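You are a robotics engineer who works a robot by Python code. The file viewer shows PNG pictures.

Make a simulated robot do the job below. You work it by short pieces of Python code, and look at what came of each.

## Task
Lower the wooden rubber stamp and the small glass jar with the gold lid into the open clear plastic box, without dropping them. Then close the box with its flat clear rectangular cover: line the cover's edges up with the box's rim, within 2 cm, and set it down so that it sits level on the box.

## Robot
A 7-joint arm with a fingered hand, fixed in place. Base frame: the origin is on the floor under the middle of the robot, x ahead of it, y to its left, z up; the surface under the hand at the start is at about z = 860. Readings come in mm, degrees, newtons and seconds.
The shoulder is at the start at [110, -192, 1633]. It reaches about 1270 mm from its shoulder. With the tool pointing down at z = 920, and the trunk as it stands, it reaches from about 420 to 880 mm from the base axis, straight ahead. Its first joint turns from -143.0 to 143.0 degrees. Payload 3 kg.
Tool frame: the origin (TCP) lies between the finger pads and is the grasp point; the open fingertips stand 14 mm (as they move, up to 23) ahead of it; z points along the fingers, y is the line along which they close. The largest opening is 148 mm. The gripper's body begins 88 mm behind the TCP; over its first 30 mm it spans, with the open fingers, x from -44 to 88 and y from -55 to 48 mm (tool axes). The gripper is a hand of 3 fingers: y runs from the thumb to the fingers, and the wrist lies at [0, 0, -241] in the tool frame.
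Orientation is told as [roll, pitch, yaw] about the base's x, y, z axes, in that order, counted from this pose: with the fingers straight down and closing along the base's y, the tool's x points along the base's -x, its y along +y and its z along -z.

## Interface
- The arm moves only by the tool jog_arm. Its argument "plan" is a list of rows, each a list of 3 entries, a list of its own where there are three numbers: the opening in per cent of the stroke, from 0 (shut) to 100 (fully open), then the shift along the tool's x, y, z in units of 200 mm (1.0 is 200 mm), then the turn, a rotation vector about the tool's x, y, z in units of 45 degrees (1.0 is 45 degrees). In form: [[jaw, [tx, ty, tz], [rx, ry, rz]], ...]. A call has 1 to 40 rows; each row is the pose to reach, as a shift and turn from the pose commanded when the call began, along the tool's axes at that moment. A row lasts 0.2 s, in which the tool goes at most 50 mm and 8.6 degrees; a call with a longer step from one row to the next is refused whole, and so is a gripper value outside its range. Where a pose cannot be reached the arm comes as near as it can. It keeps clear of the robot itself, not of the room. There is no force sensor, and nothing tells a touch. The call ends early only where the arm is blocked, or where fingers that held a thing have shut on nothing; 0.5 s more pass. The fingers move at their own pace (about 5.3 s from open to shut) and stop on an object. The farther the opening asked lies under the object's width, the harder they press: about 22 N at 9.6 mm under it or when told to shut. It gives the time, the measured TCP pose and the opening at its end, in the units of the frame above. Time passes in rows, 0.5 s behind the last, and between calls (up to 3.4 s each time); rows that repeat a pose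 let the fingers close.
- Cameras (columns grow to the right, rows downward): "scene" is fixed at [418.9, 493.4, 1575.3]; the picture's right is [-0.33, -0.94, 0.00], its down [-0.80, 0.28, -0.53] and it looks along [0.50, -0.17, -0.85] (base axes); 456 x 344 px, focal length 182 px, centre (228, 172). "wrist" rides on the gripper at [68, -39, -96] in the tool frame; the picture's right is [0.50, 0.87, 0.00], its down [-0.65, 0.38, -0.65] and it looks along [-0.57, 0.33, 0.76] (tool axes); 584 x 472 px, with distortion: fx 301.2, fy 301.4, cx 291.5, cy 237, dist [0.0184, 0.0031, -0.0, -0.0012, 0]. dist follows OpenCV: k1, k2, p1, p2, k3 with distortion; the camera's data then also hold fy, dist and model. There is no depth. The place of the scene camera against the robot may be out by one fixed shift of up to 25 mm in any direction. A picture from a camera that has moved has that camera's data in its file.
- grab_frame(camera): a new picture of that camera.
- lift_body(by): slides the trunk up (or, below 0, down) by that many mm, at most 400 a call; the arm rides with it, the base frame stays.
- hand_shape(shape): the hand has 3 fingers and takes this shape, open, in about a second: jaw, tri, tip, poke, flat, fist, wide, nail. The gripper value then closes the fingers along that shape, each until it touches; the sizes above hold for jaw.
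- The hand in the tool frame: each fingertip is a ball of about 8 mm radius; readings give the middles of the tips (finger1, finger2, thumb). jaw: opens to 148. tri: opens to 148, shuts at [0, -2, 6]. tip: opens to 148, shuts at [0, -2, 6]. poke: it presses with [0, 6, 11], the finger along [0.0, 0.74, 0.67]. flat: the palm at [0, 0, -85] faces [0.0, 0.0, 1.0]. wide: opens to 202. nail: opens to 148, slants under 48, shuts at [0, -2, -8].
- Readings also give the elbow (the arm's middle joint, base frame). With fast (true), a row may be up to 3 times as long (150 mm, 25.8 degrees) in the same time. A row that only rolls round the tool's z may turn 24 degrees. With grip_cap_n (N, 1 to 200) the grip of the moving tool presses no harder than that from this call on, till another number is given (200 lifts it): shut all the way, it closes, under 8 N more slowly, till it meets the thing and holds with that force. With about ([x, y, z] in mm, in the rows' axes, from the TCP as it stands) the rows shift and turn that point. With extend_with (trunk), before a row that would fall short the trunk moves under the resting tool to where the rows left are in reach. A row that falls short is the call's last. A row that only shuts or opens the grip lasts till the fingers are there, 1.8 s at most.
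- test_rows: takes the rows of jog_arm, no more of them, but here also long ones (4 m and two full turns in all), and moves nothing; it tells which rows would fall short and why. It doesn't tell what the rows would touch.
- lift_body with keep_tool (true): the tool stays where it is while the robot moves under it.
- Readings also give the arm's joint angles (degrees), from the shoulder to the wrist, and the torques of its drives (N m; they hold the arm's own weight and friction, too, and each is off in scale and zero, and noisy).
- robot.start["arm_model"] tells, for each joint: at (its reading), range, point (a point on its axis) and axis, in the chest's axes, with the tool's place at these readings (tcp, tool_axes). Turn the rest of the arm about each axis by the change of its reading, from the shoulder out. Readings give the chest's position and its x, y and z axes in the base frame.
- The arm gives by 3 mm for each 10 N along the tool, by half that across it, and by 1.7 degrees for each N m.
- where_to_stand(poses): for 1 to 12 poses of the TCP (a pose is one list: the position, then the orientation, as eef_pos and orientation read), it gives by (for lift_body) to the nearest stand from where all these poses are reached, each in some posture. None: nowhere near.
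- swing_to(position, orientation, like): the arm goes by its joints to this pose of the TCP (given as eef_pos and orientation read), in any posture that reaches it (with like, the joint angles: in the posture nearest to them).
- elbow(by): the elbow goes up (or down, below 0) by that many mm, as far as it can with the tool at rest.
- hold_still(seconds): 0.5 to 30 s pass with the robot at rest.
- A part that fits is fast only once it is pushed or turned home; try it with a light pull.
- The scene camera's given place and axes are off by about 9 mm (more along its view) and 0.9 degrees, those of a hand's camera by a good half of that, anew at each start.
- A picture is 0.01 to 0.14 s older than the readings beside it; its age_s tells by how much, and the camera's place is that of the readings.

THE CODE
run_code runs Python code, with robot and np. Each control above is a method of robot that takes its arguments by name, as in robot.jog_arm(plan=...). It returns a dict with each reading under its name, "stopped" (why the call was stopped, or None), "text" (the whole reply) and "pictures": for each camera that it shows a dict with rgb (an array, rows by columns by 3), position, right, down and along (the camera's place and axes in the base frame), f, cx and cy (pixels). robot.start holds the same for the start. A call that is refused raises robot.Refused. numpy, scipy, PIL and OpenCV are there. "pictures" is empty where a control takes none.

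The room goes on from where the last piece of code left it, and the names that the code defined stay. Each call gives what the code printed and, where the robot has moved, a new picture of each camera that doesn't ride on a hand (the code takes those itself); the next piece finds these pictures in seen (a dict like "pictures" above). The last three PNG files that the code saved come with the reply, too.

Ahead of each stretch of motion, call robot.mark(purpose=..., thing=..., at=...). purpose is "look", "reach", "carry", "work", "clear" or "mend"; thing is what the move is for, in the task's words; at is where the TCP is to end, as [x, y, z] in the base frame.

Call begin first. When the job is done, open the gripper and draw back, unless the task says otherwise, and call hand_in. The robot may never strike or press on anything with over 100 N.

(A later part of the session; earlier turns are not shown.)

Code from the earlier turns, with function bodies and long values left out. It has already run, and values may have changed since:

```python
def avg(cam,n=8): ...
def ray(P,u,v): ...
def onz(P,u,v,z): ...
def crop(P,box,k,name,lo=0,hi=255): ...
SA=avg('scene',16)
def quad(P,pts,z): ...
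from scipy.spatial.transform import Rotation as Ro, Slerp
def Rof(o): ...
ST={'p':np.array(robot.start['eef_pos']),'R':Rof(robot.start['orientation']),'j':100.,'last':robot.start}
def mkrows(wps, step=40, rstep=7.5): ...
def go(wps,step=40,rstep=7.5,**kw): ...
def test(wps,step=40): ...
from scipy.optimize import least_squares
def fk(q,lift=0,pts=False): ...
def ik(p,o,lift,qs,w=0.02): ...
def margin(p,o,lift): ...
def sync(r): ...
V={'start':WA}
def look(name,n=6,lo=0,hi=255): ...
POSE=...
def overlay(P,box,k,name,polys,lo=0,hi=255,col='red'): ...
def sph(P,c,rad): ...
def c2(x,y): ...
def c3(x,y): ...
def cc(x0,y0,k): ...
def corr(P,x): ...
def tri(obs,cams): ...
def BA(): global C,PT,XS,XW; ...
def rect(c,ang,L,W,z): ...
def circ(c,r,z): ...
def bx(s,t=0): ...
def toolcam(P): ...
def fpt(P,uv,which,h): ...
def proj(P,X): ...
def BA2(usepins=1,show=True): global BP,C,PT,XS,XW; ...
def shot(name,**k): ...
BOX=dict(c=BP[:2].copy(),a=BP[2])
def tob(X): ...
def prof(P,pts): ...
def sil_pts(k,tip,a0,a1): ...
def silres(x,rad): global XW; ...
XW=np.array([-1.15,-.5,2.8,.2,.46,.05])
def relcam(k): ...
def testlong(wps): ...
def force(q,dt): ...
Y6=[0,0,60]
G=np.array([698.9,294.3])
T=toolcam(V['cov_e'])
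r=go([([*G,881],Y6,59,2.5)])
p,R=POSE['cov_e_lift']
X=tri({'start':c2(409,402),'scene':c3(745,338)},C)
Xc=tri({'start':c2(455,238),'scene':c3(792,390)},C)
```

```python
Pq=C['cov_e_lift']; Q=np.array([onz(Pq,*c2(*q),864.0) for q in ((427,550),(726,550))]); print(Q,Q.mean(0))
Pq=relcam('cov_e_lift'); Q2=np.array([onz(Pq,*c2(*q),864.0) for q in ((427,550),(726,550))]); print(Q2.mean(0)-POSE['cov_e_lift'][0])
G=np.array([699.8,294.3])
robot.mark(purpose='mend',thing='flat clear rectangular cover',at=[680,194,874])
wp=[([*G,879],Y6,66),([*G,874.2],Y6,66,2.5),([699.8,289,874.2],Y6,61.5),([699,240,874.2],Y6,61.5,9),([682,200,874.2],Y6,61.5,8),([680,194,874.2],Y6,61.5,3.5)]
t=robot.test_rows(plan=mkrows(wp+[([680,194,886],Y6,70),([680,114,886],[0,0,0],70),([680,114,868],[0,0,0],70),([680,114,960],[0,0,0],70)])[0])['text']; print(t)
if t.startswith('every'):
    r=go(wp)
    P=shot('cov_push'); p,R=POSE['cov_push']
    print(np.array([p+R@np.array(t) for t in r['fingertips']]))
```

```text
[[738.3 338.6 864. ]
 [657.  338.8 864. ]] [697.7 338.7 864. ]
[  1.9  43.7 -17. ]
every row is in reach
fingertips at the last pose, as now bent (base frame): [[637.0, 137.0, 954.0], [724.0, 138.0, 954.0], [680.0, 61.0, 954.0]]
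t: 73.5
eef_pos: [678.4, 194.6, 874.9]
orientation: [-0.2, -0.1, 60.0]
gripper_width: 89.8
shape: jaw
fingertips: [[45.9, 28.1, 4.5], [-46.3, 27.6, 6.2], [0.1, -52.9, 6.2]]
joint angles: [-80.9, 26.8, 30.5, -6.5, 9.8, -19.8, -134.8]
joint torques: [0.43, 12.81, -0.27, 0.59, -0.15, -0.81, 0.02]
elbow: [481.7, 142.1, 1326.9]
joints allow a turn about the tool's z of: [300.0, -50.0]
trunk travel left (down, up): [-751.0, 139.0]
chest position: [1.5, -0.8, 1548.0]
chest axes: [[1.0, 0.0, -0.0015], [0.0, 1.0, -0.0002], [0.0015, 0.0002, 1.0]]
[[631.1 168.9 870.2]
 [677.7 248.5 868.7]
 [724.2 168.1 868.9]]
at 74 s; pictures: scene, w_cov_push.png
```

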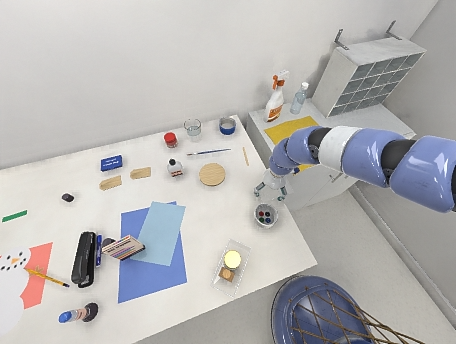

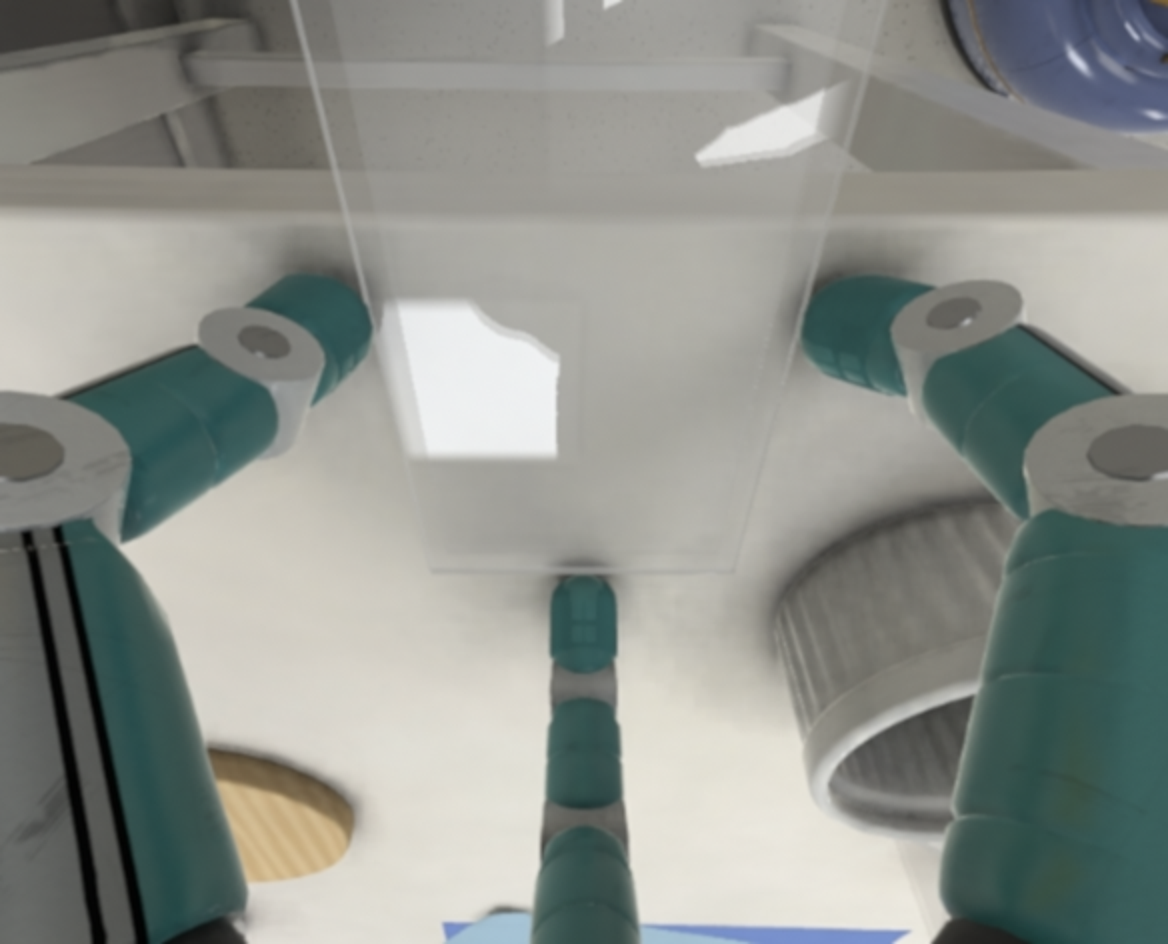

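```python
Pq=relcam('cov_push')
for z in (864,865,866):
    Q=np.array([onz(Pq,*c2(*q),z) for q in ((429,573),(736,574),(290,2),(887,2))]); print(z,Q[:2].mean(0),np.linalg.norm(Q[0]-Q[1]),np.linalg.norm(Q[2]-Q[3]),Q[2:].mean(0))
print([onz(Pq,*c2(*q),860.5) for q in ((100,207),(583,213),(1100,214))])
crop(Pq,(100,60,260,180),8,'a.png',80,220)
print(force(ST['last']['joint angles'],np.array(ST['last']['joint torques'][:6])-[0,20,1,5,0,0]))
```

```text
864 [678.6 240.9 864. ] 81.36092717625765 80.69652145578702 [678.1 122.5 864. ]
865 [678.6 239.8 865. ] 80.58217202881706 79.92412574146452 [678.1 122.4 865. ]
866 [678.6 238.6 866. ] 79.80341688137648 79.15173002714202 [678.1 122.4 866. ]
[array([760.1, 150.4, 860.5]), array([678.9, 150.4, 860.5]), array([590.7, 150.8, 860.5])]
(array([0.9, 0.7, 4.8]), array([-0.5,  0.5,  0.9, -0.5, -0. ,  0. ]))
at 74 s; pictures: a.png
```

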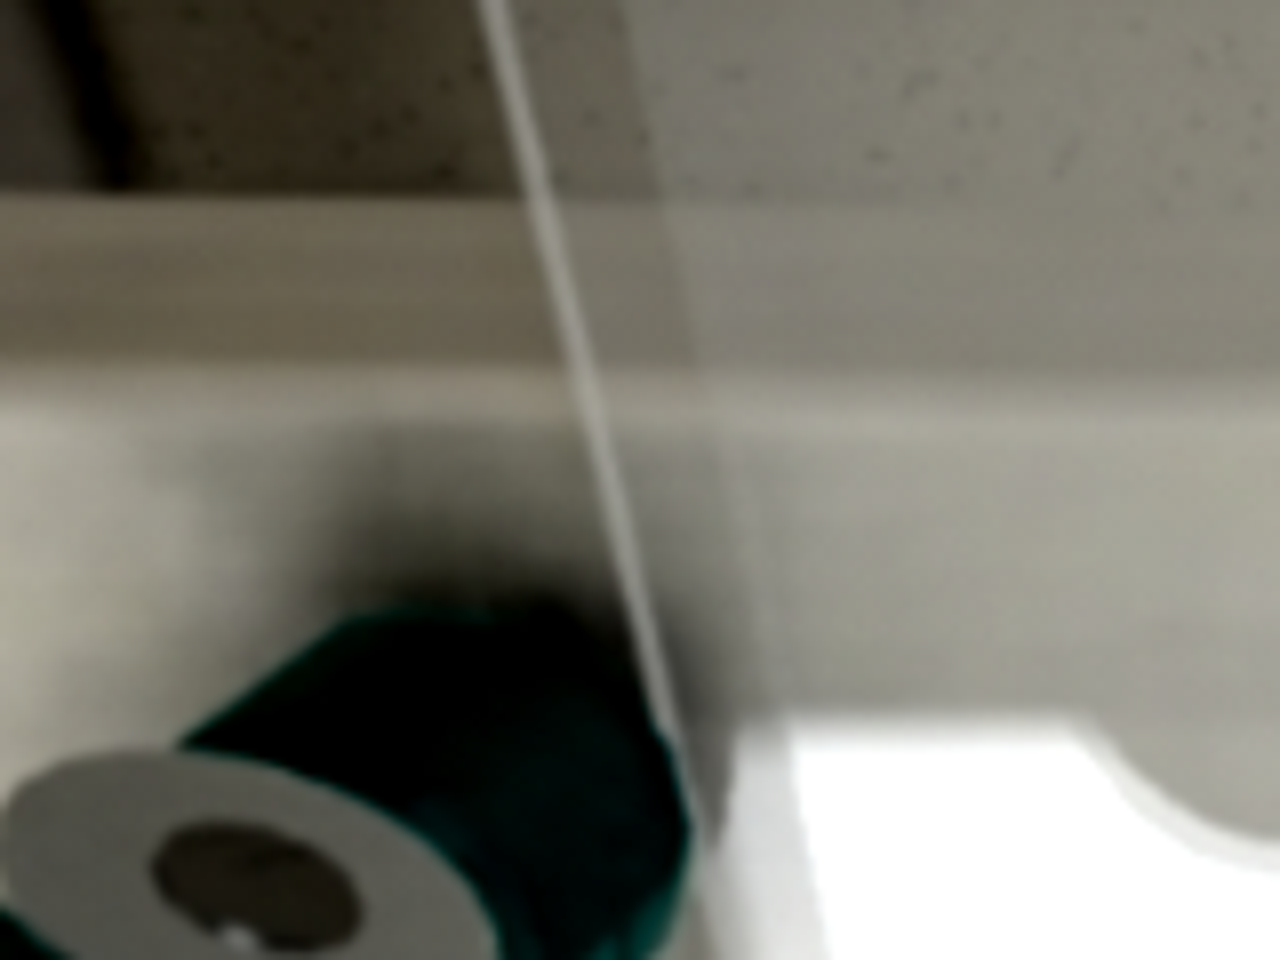

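```python
Y0=[0,0,0]; G=np.array([679.0,113.0])
robot.mark(purpose='reach',thing='flat clear rectangular cover',at=[*G.tolist(),869.5])
r=go([([679.5,190.5,874.8],Y6,61.5,2),([679.5,190.5,875.5],Y6,66),([679.5,190.5,887],Y6,68,6),([*G,887],Y0,70),([*G,883],Y0,70)])
P=shot('cov_o_hi'); p,R=POSE['cov_o_hi']; Pq=relcam('cov_o_hi')
print(np.array([p+R@np.array(t) for t in r['fingertips']]))
overlay(Pq,(0,0,584,400),2,'a.png',[rect((678.5,160.5),90,150,79.3,865),[[560,150.4,860],[800,150.4,860]]]+[circ(p+R@np.array(t),8,863.5) for t in r['fingertips']],40,230)
```

```text
t: 77.4
eef_pos: [679.3, 110.6, 883.0]
orientation: [-0.1, 0.1, 0.1]
gripper_width: 101.8
shape: jaw
fingertips: [[51.1, 30.3, 5.7], [-51.5, 29.5, 6.1], [-0.4, -58.5, 6.3]]
joint angles: [-73.4, 32.3, 34.3, -12.5, -9.6, -14.4, -78.1]
joint torques: [0.53, 15.51, -4.72, 3.36, 0.05, -0.15, -0.01]
elbow: [523.1, 75.5, 1383.9]
joints allow a turn about the tool's z of: [250.0, -100.0]
trunk travel left (down, up): [-751.0, 139.0]
chest position: [1.7, -1.2, 1547.7]
chest axes: [[1.0, 0.0, -0.0016], [0.0, 1.0, 0.0001], [0.0016, -0.0001, 1.0]]
[[628.1 140.8 877.3]
 [730.7 140.2 876.8]
 [679.8  52.1 876.8]]
at 77 s; pictures: scene, w_cov_o_hi.png, a.png
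```

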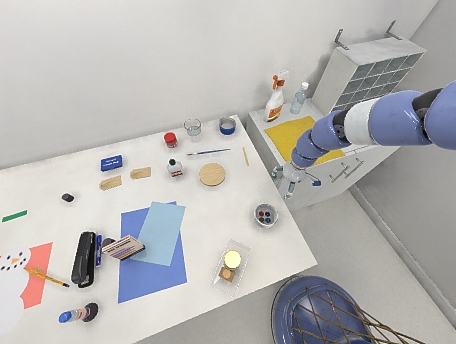

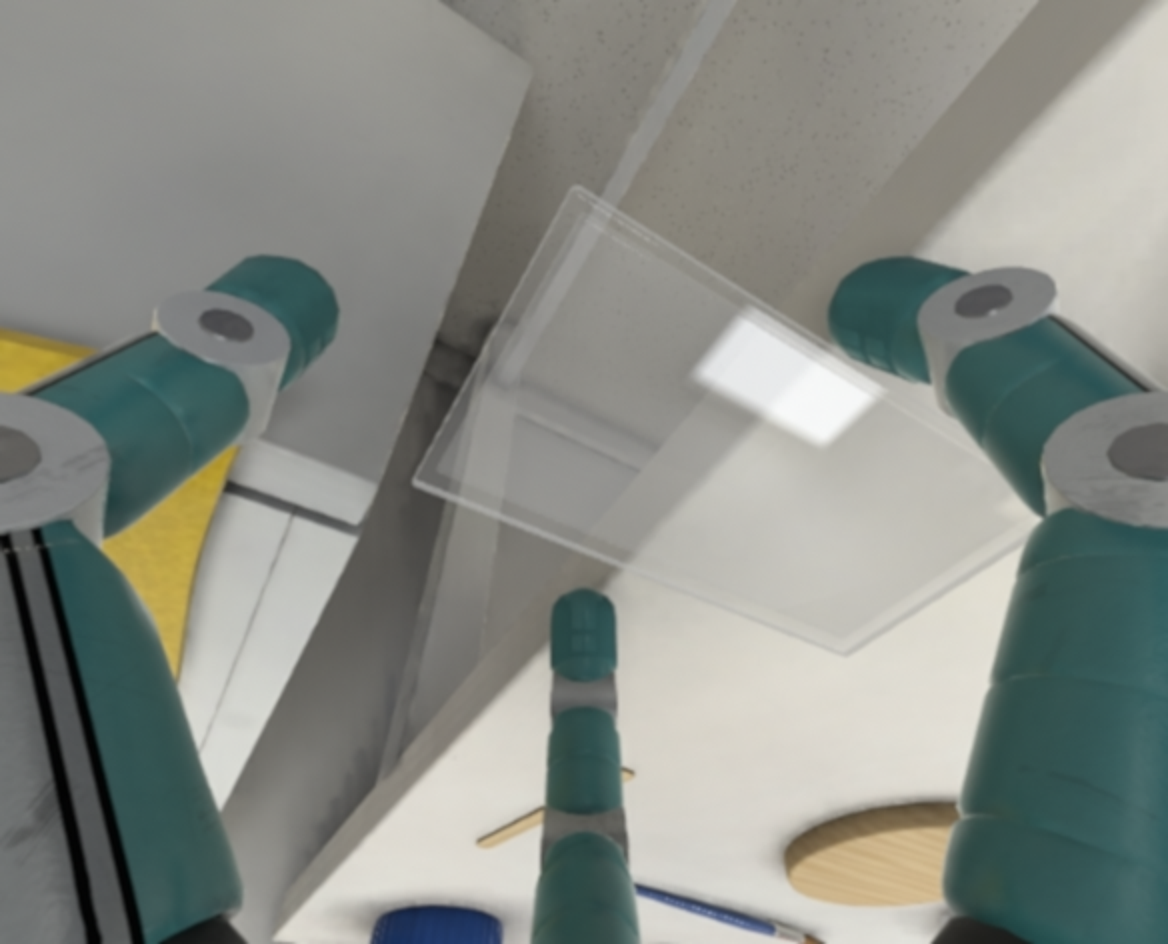

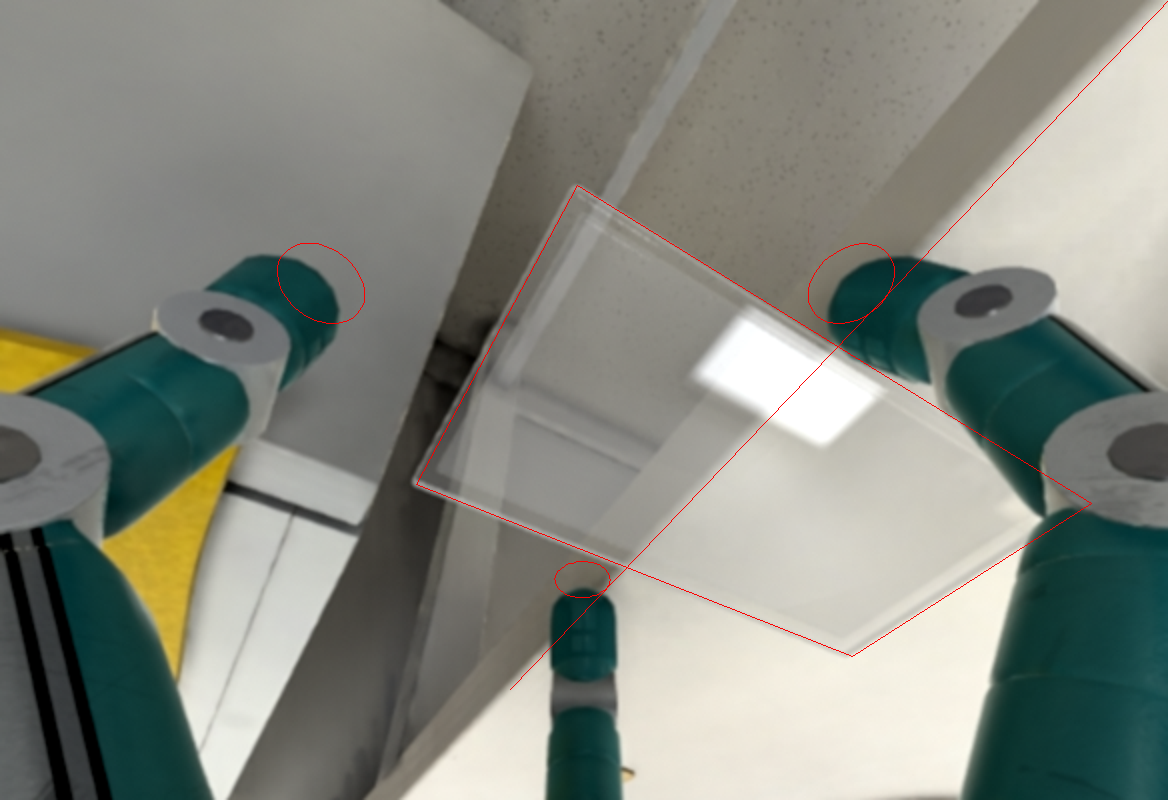

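```python
G=np.array([678.5,113.5])
r=go([([*G,869.2],Y0,70,2.8)])
P=shot('cov_o_lo'); p,R=POSE['cov_o_lo']; Pq=relcam('cov_o_lo')
print(np.array([p+R@np.array(t) for t in r['fingertips']]))
overlay(Pq,(0,0,584,400),2,'a.png',[rect((678.5,159.5),90,150,79.3,865),[[560,150,860],[800,150,860]]]+[circ(p+R@np.array(t),8,863.5) for t in r['fingertips']],40,230)
```

```text
t: 78.7
eef_pos: [679.8, 111.9, 869.7]
orientation: [-0.1, 0.1, 0.1]
gripper_width: 101.8
shape: jaw
fingertips: [[51.1, 30.3, 5.7], [-51.5, 29.5, 6.1], [-0.4, -58.5, 6.3]]
joint angles: [-71.0, 31.7, 32.2, -12.7, -7.0, -13.9, -78.2]
joint torques: [0.42, 15.62, -4.17, 3.7, 0.01, -0.1, -0.02]
elbow: [528.2, 82.5, 1368.1]
joints allow a turn about the tool's z of: [250.0, -100.0]
trunk travel left (down, up): [-751.0, 139.0]
chest position: [3.4, 0.8, 1548.0]
chest axes: [[1.0, 0.0, -0.0017], [0.0, 1.0, 0.0], [0.0017, 0.0, 1.0]]
[[628.6 142.1 864. ]
 [731.2 141.5 863.5]
 [680.3  53.4 863.5]]
at 79 s; pictures: scene, w_cov_o_lo.png, a.png
```

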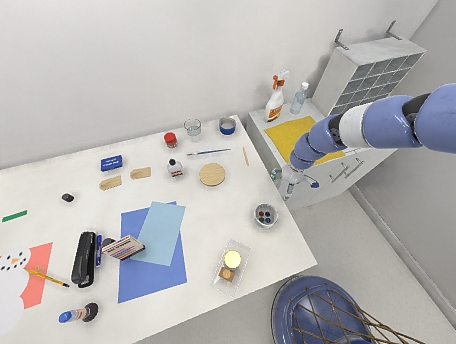

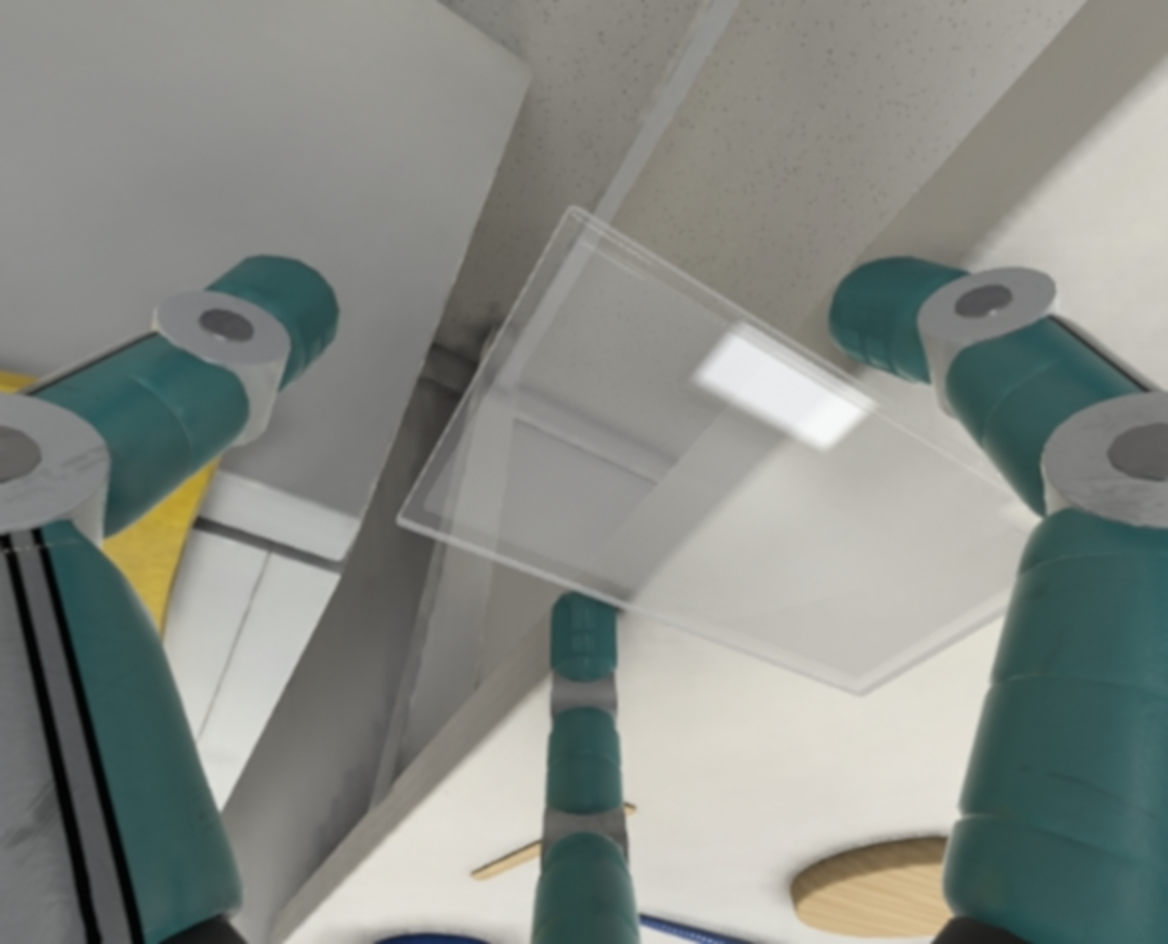

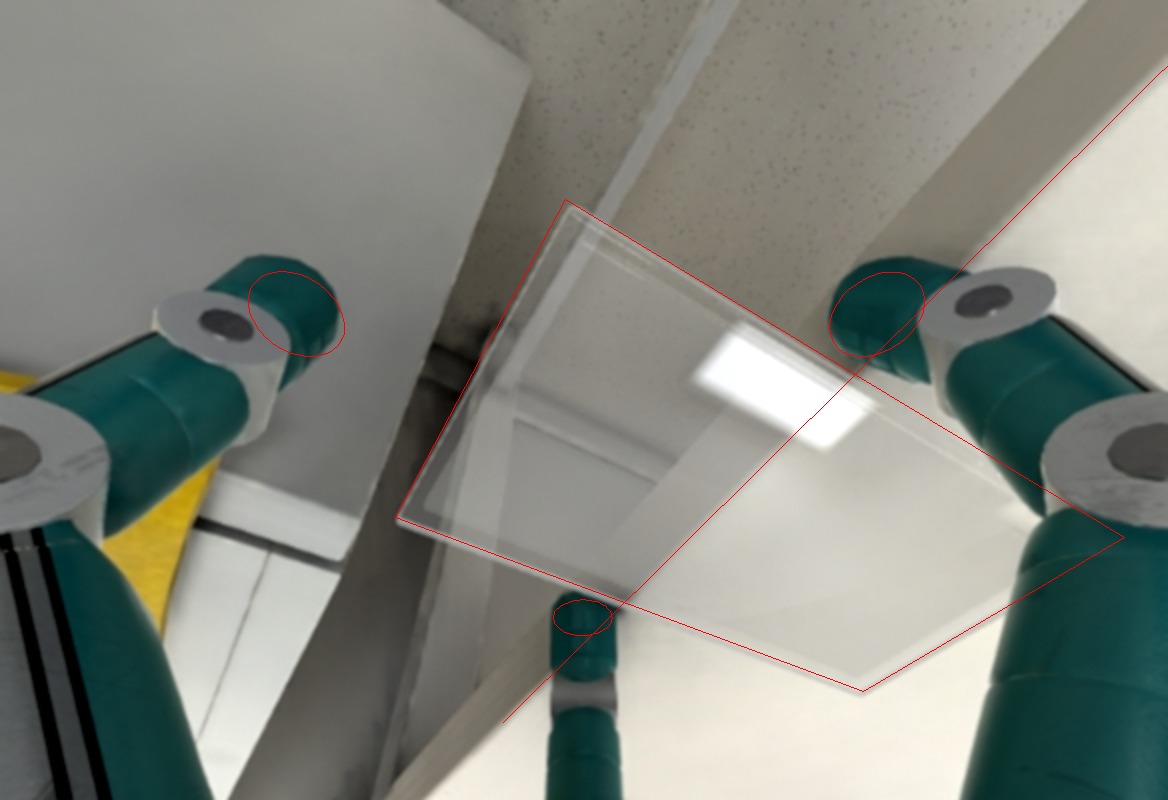

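```python
r=go([([*G,869.2],Y0,0)],grip_cap_n=7.5)
P=shot('cov_o_g'); p,R=POSE['cov_o_g']; Pq=relcam('cov_o_g')
print(np.array([p+R@np.array(t) for t in r['fingertips']]))
```

```text
t: 83.9
eef_pos: [679.7, 112.3, 869.6]
orientation: [-0.1, 0.1, 0.1]
gripper_width: 82.4
shape: jaw
fingertips: [[46.6, 21.7, 5.6], [-46.1, 23.2, 5.6], [0.3, -47.9, 5.8]]
joint angles: [-71.0, 31.7, 32.2, -12.7, -7.0, -13.9, -78.2]
joint torques: [-0.21, 17.08, -4.02, 4.69, 0.0, 0.22, 0.0]
elbow: [528.2, 82.5, 1368.1]
joints allow a turn about the tool's z of: [250.0, -100.0]
trunk travel left (down, up): [-751.0, 139.0]
chest position: [3.4, 0.9, 1548.0]
chest axes: [[1.0, 0.0, -0.0017], [0.0, 1.0, 0.0], [0.0017, 0.0, 1.0]]
[[633.1 133.9 864. ]
 [725.7 135.6 863.9]
 [679.5  64.4 863.9]]
at 86 s; pictures: scene, w_cov_o_g.png
```

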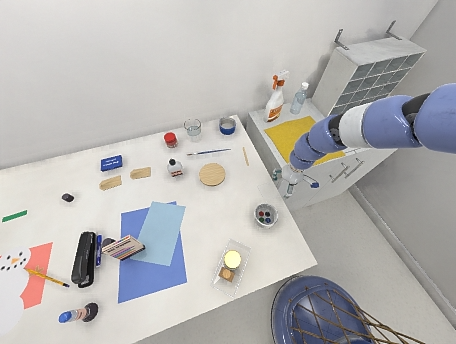

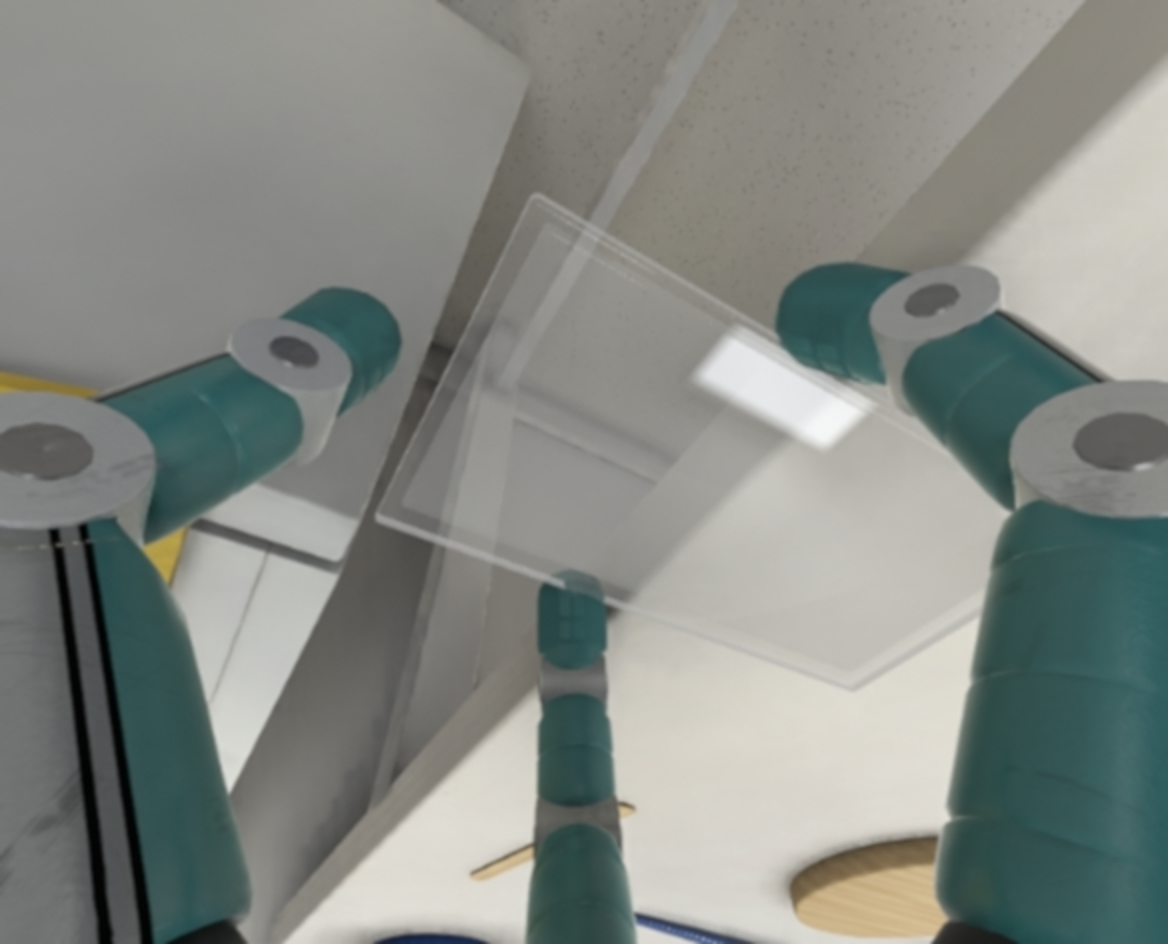

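```python
P=look('cov_o_g2'); g=robot.grab_frame(camera='wrist'); print({k:v for k,v in g.items() if k!='pictures'})
```

```text
{'stopped': None, 'text': 'taken', 'taken': ''}
at 90 s; pictures: w_cov_o_g2.png
```

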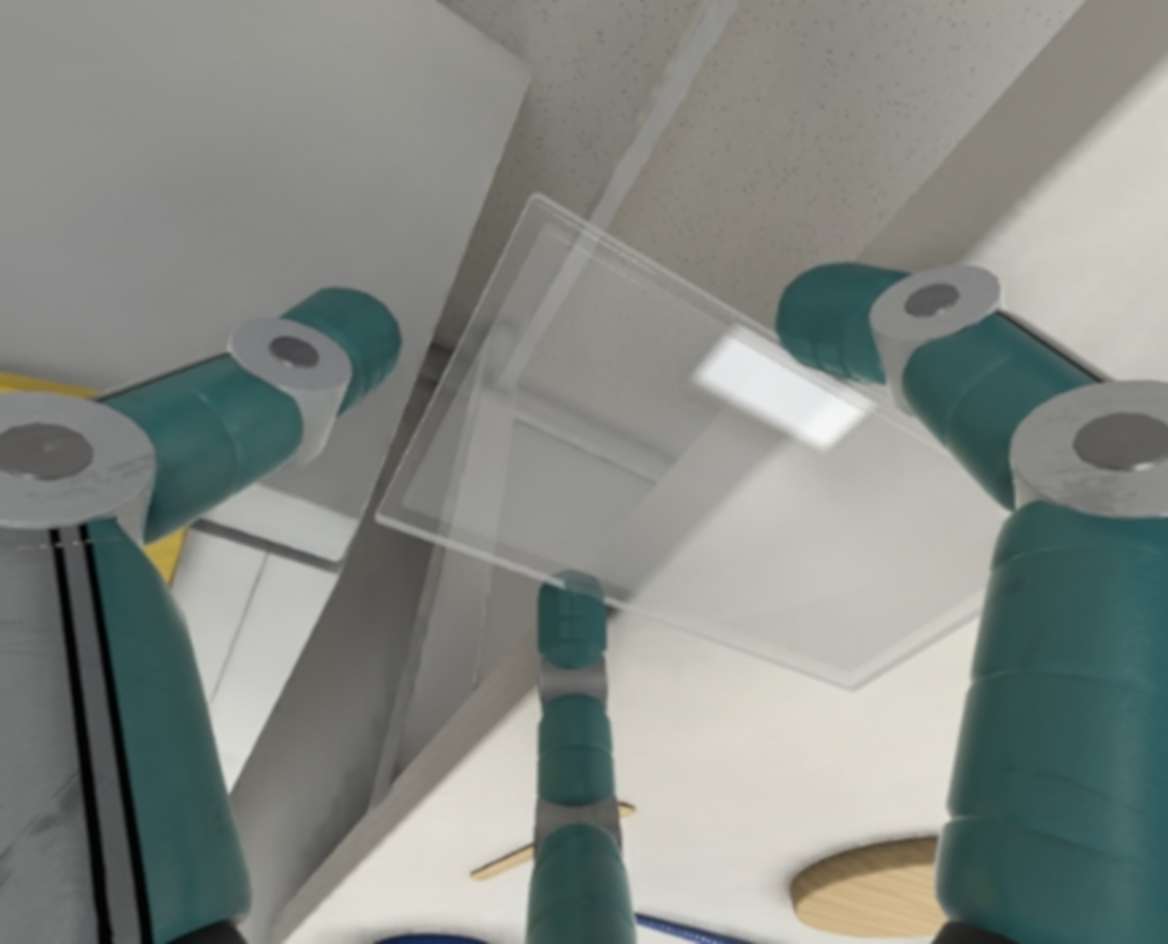

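```python
print([onz(Pq,*c2(*q),865) for q in ((536,193),(375,519),(852,690))])
r=go([([*G,869.2],Y0,0)],grip_cap_n=15)
P=shot('cov_o_g3',n=2); p,R=POSE['cov_o_g3']; Pq=relcam('cov_o_g3')
print(np.array([p+R@np.array(t) for t in r['fingertips']]))
```

```text
[array([640.3,  80.5, 865. ]), array([720.6,  81. , 865. ]), array([719.1, 230.8, 865. ])]
t: 92.5
eef_pos: [679.7, 112.2, 869.6]
orientation: [-0.1, 0.1, 0.1]
gripper_width: 74.8
shape: jaw
fingertips: [[44.6, 19.4, 5.9], [-44.3, 18.9, 6.0], [-0.1, -41.0, 4.0]]
joint angles: [-71.0, 31.7, 32.2, -12.7, -7.0, -13.9, -78.2]
joint torques: [0.07, 16.19, -4.14, 3.45, 0.0, 0.09, -0.01]
elbow: [528.2, 82.5, 1368.1]
joints allow a turn about the tool's z of: [250.0, -100.0]
trunk travel left (down, up): [-751.0, 139.0]
chest position: [3.4, 0.9, 1548.0]
chest axes: [[1.0, 0.0, -0.0017], [0.0, 1.0, 0.0], [0.0017, 0.0, 1.0]]
[[635.1 131.5 863.7]
 [724.  131.2 863.5]
 [679.9  71.2 865.7]]
at 93 s; pictures: scene, w_cov_o_g3.png
```

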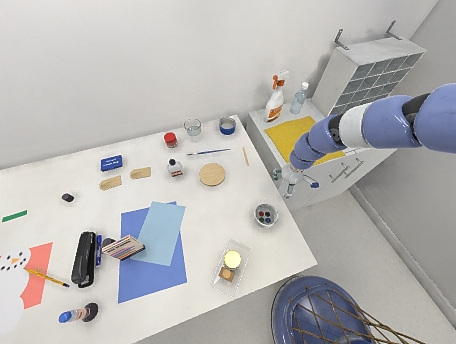

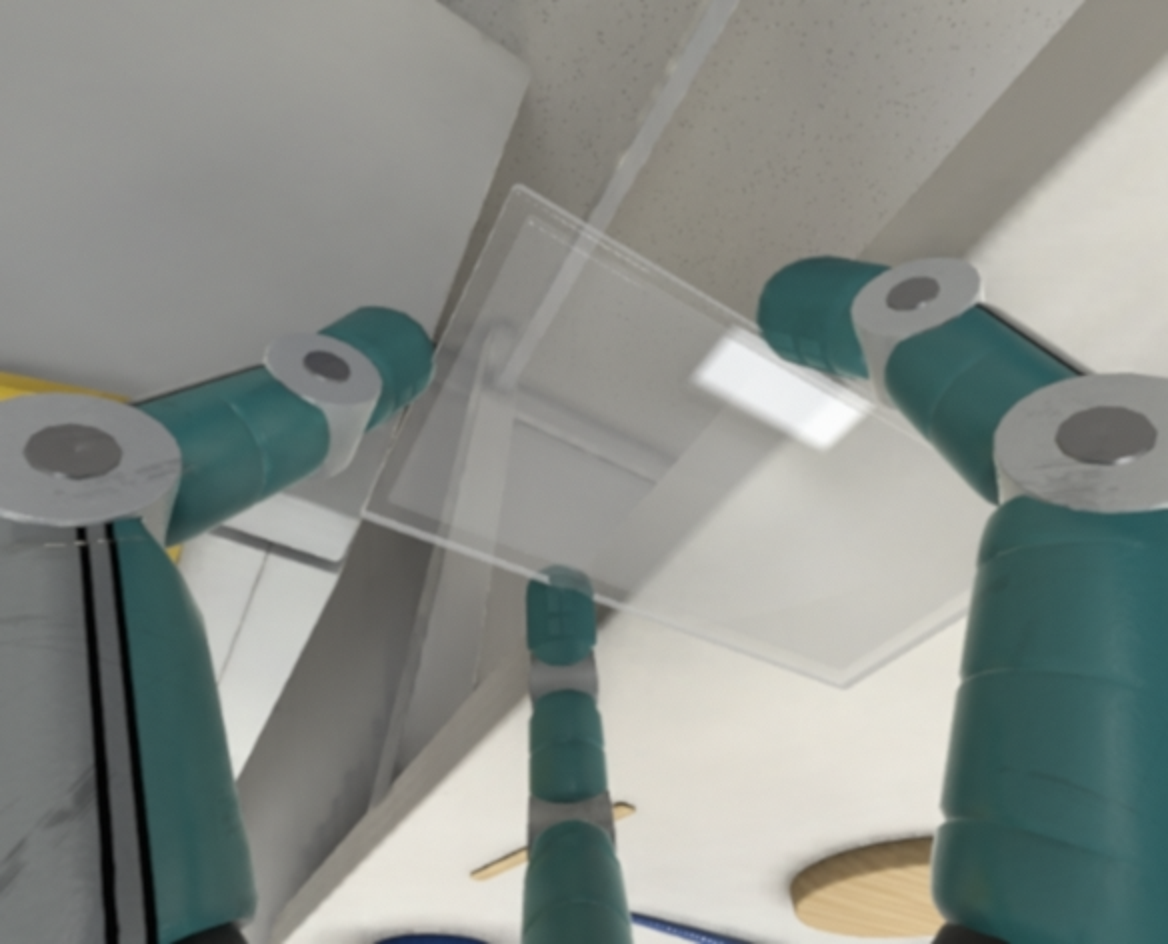

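```python
robot.mark(purpose='carry',thing='flat clear rectangular cover',at=[*bx(-41,1).tolist(),950])
r=go([([*G,880],Y0,0,3.6)])
P=shot('cov_o_lift',n=2); p,R=POSE['cov_o_lift']
```

```text
t: 93.5
eef_pos: [679.1, 113.2, 879.1]
orientation: [-0.1, 0.1, 0.1]
gripper_width: 74.8
shape: jaw
fingertips: [[44.6, 19.4, 5.9], [-44.3, 18.9, 6.0], [-0.1, -41.0, 4.0]]
joint angles: [-72.6, 32.3, 33.7, -12.6, -9.2, -14.2, -77.9]
joint torques: [-0.33, 15.88, -4.79, 3.7, -0.06, 0.22, 0.0]
elbow: [523.4, 77.9, 1379.2]
joints allow a turn about the tool's z of: [250.0, -100.0]
trunk travel left (down, up): [-751.0, 139.0]
chest position: [3.3, 0.9, 1548.0]
chest axes: [[1.0, 0.0, -0.0016], [0.0, 1.0, 0.0], [0.0016, 0.0, 1.0]]
at 94 s; pictures: scene, w_cov_o_lift.png
```

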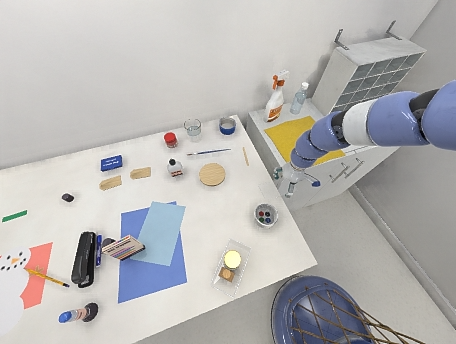

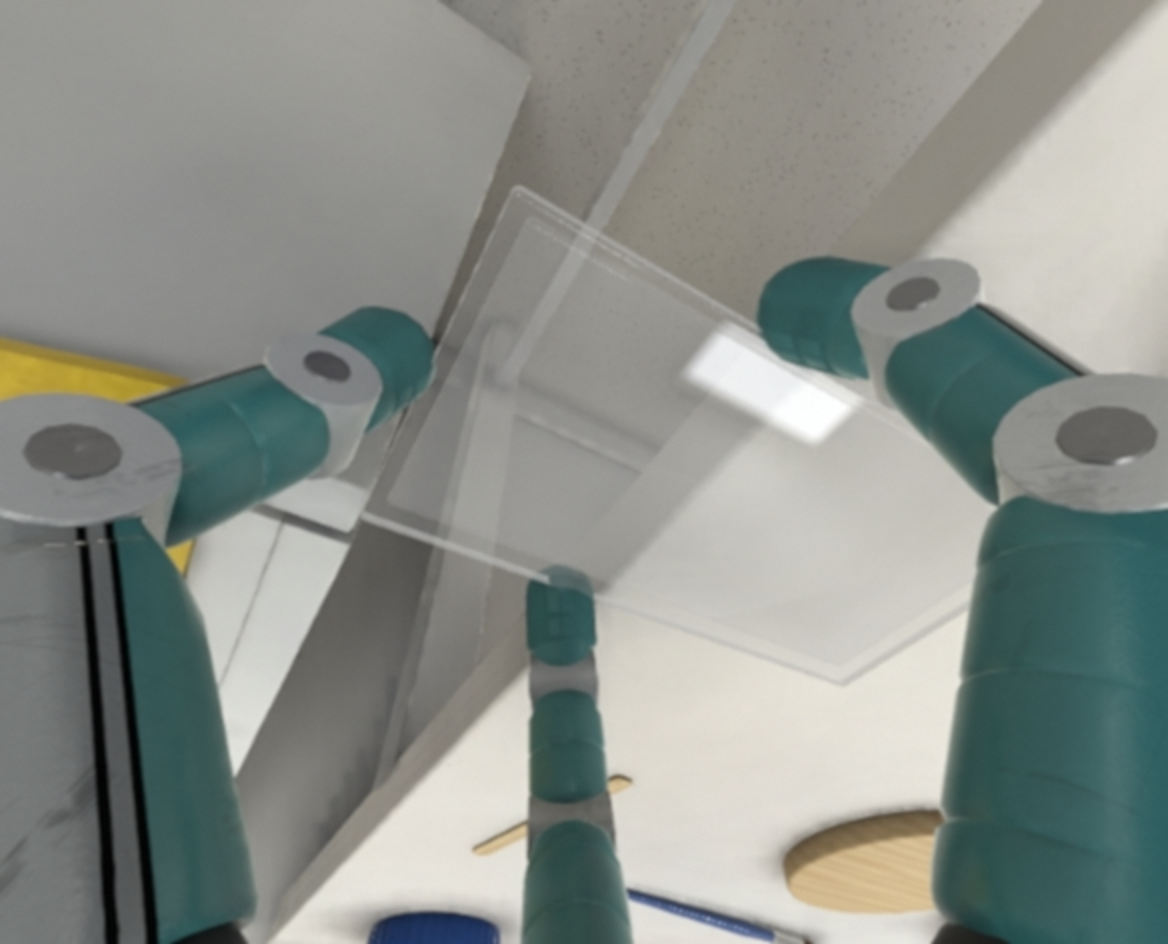

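```python
T=toolcam(V['cov_o_lift'])
def covfit(uvs,L=149.6,W=79.6):
    loc=np.array([[W/2,-L/2,0],[-W/2,-L/2,0],[-W/2,L/2,0]])
    def f(x):
        Rr=Ro.from_rotvec(np.radians(x[3:])).as_matrix(); return np.r_[(proj(T,loc@Rr.T+x[:3])-np.array([c2(*q) for q in uvs])).ravel()/.4,x[3]/1.,x[4]/.5]
    s=least_squares(f,[0,40,5,0,0,0]); print(s.x,s.fun); return s.x
CT=covfit(((517,184),(360,517),(845,686)))
BOX['c']=bx(-1.2,0.9)
yw=BOX['a']-90+CT[5]; YB=[0,0,float(yw)]; tgt=BOX['c']-(Rof(YB)@CT[:3])[:2]; print(tgt,yw)
robot.mark(purpose='carry',thing='flat clear rectangular cover',at=[*tgt.tolist(),949])
wp=[([684,140,890],[0,0,0],0,15),([688,200,918],[0,0,3],0,22),([668,265,955],[0,0,12],0,22),([610,335,978],[0,0,28],0,22),([520,400,978],[0,0,44],0,22),([*tgt,968],YB,0,13)]
t=robot.test_rows(plan=mkrows(wp+[([*tgt,945],YB,0),([*tgt,1020],YB,0)])[0])['text']; print(t)
if t.startswith('every'):
    r=go(wp); P=shot('cov_over',n=3); p,R=POSE['cov_over']; Pq=relcam('cov_over')
    overlay(Pq,(150,50,530,370),4,'a.png',[rect(BOX['c'],BOX['a'],147,76.7,942)],90,240)
```

```text
[ 0.3 40.1  3.5  0.7  0.1 -0.3] [-0.1 -0.1  0.3  0.1 -0.2  0.1  0.7  0.2]
[486.1 419.4] 46.43404735509851
every row is in reach
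fingertips at the last pose, as now bent (base frame): [[441.0, 398.0, 1014.0], [503.0, 464.0, 1014.0], [515.0, 390.0, 1015.0]]
t: 99.1
eef_pos: [486.1, 418.7, 969.2]
orientation: [-0.1, -0.1, 46.5]
gripper_width: 74.3
shape: jaw
fingertips: [[44.6, 19.4, 5.9], [-44.6, 20.0, 6.1], [-0.1, -41.0, 4.0]]
joint angles: [-96.4, 34.0, 28.8, -10.6, -12.6, -18.2, -89.8]
joint torques: [0.16, 19.01, -6.17, 5.5, 0.07, 0.02, -0.06]
elbow: [349.4, 275.3, 1434.6]
joints allow a turn about the tool's z of: [260.0, -90.0]
trunk travel left (down, up): [-751.0, 139.0]
chest position: [1.0, 1.8, 1548.1]
chest axes: [[1.0, 0.0, -0.001], [0.0, 1.0, -0.0007], [0.001, 0.0007, 1.0]]
at 99 s; pictures: scene, w_cov_over.png, a.png
```

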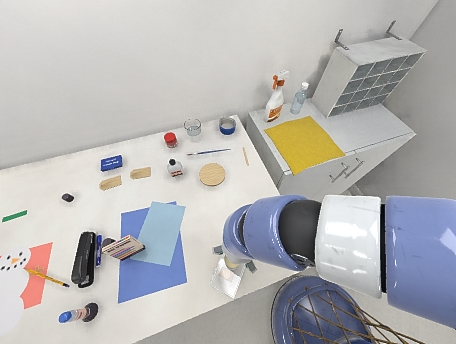

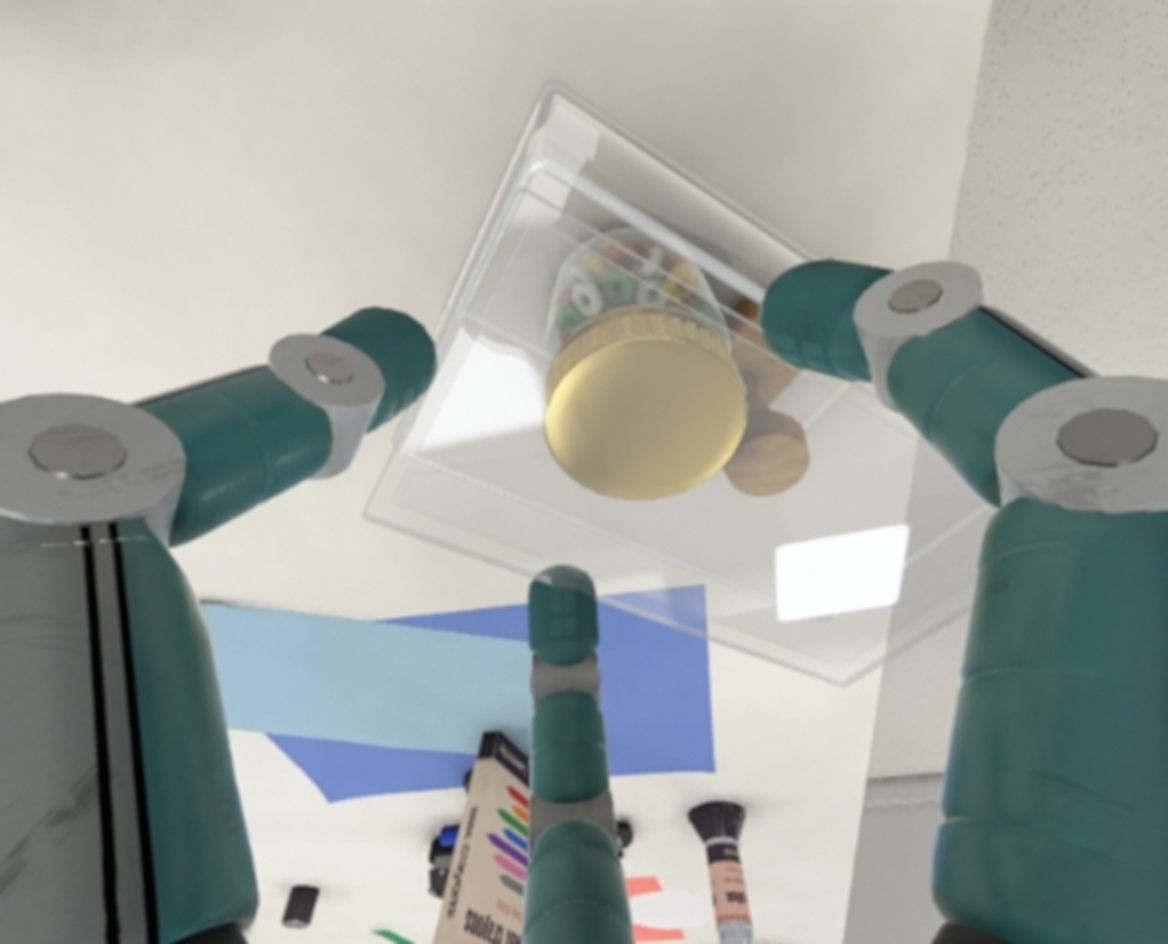

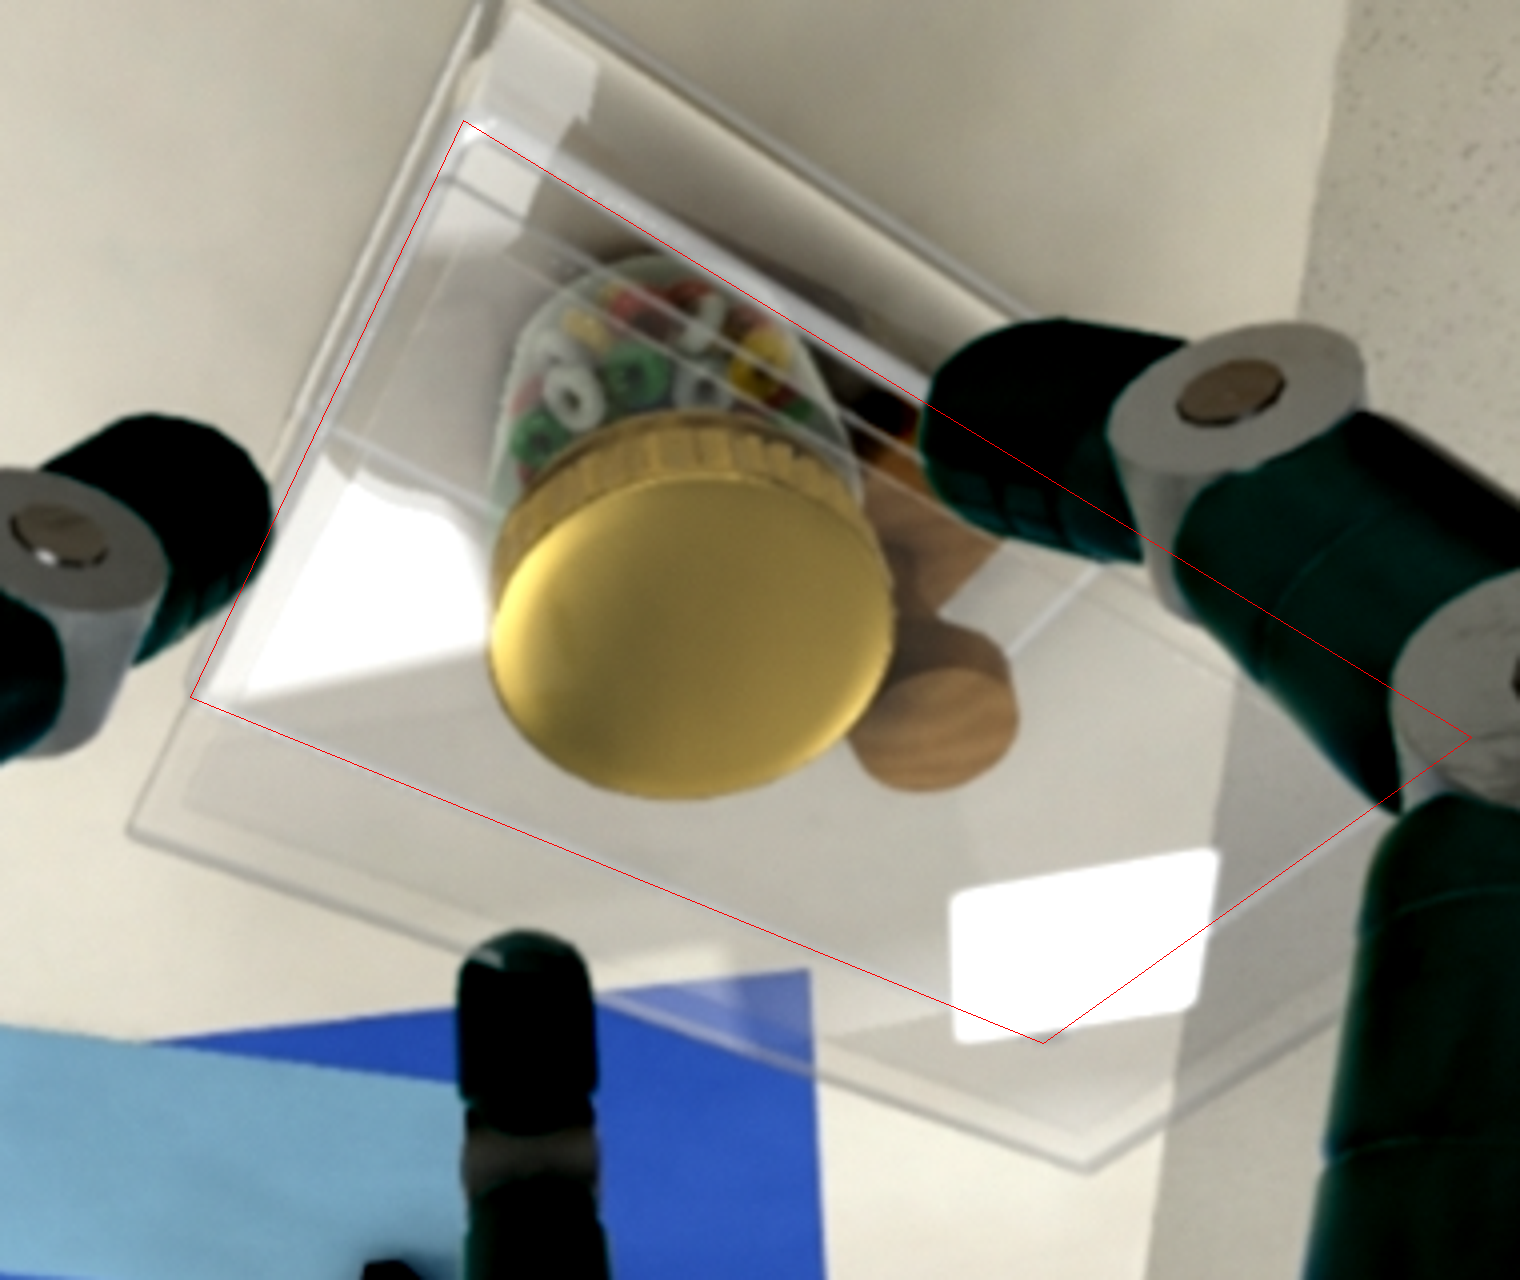

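```python
def u2(x,y): return (300+x/2,100+y/2)
CT=covfit((u2(441,172),u2(123,834),u2(1091,1174)))
BT=covfit((u2(472,121),u2(198,700),u2(1048,1040)),147.3,76.8)
d=Rof(YB)@np.r_[(BT-CT)[:2],0]; print(d)
tg=tgt+np.clip(d[:2],-1.5,1.5)
r=go([([*tg,955],YB,0,4.5)])
P=shot('cov_near',n=3); p,R=POSE['cov_near']; Pq=relcam('cov_near')
crop(Pq,(160,60,510,360),4,'a.png',130,240)
```

```text
[ 0.2 40.6  3.4  0.6  0.2 -0.1] [-0.2 -0.3  0.6  0.3 -0.4  0.2  0.6  0.5]
[ 0.  41.6 27.8  0.2 -0.2 -0.3] [ 0.2  0.3 -0.5 -0.4  0.4 -0.1  0.2 -0.4]
[-0.6  0.8  0. ]
t: 100.9
eef_pos: [484.2, 418.8, 953.8]
orientation: [0.0, -0.2, 46.5]
gripper_width: 74.3
shape: jaw
fingertips: [[44.6, 19.4, 5.9], [-44.6, 20.0, 6.1], [-0.1, -41.0, 4.0]]
joint angles: [-95.2, 33.5, 27.7, -10.8, -10.9, -17.7, -89.8]
joint torques: [-0.17, 19.66, -5.12, 5.83, -0.12, 0.02, 0.08]
elbow: [352.6, 277.5, 1425.7]
joints allow a turn about the tool's z of: [260.0, -90.0]
trunk travel left (down, up): [-751.0, 139.0]
chest position: [1.0, 1.8, 1548.1]
chest axes: [[1.0, 0.0, -0.001], [0.0, 1.0, -0.0007], [0.001, 0.0007, 1.0]]
at 101 s; pictures: scene, w_cov_near.png, a.png
```

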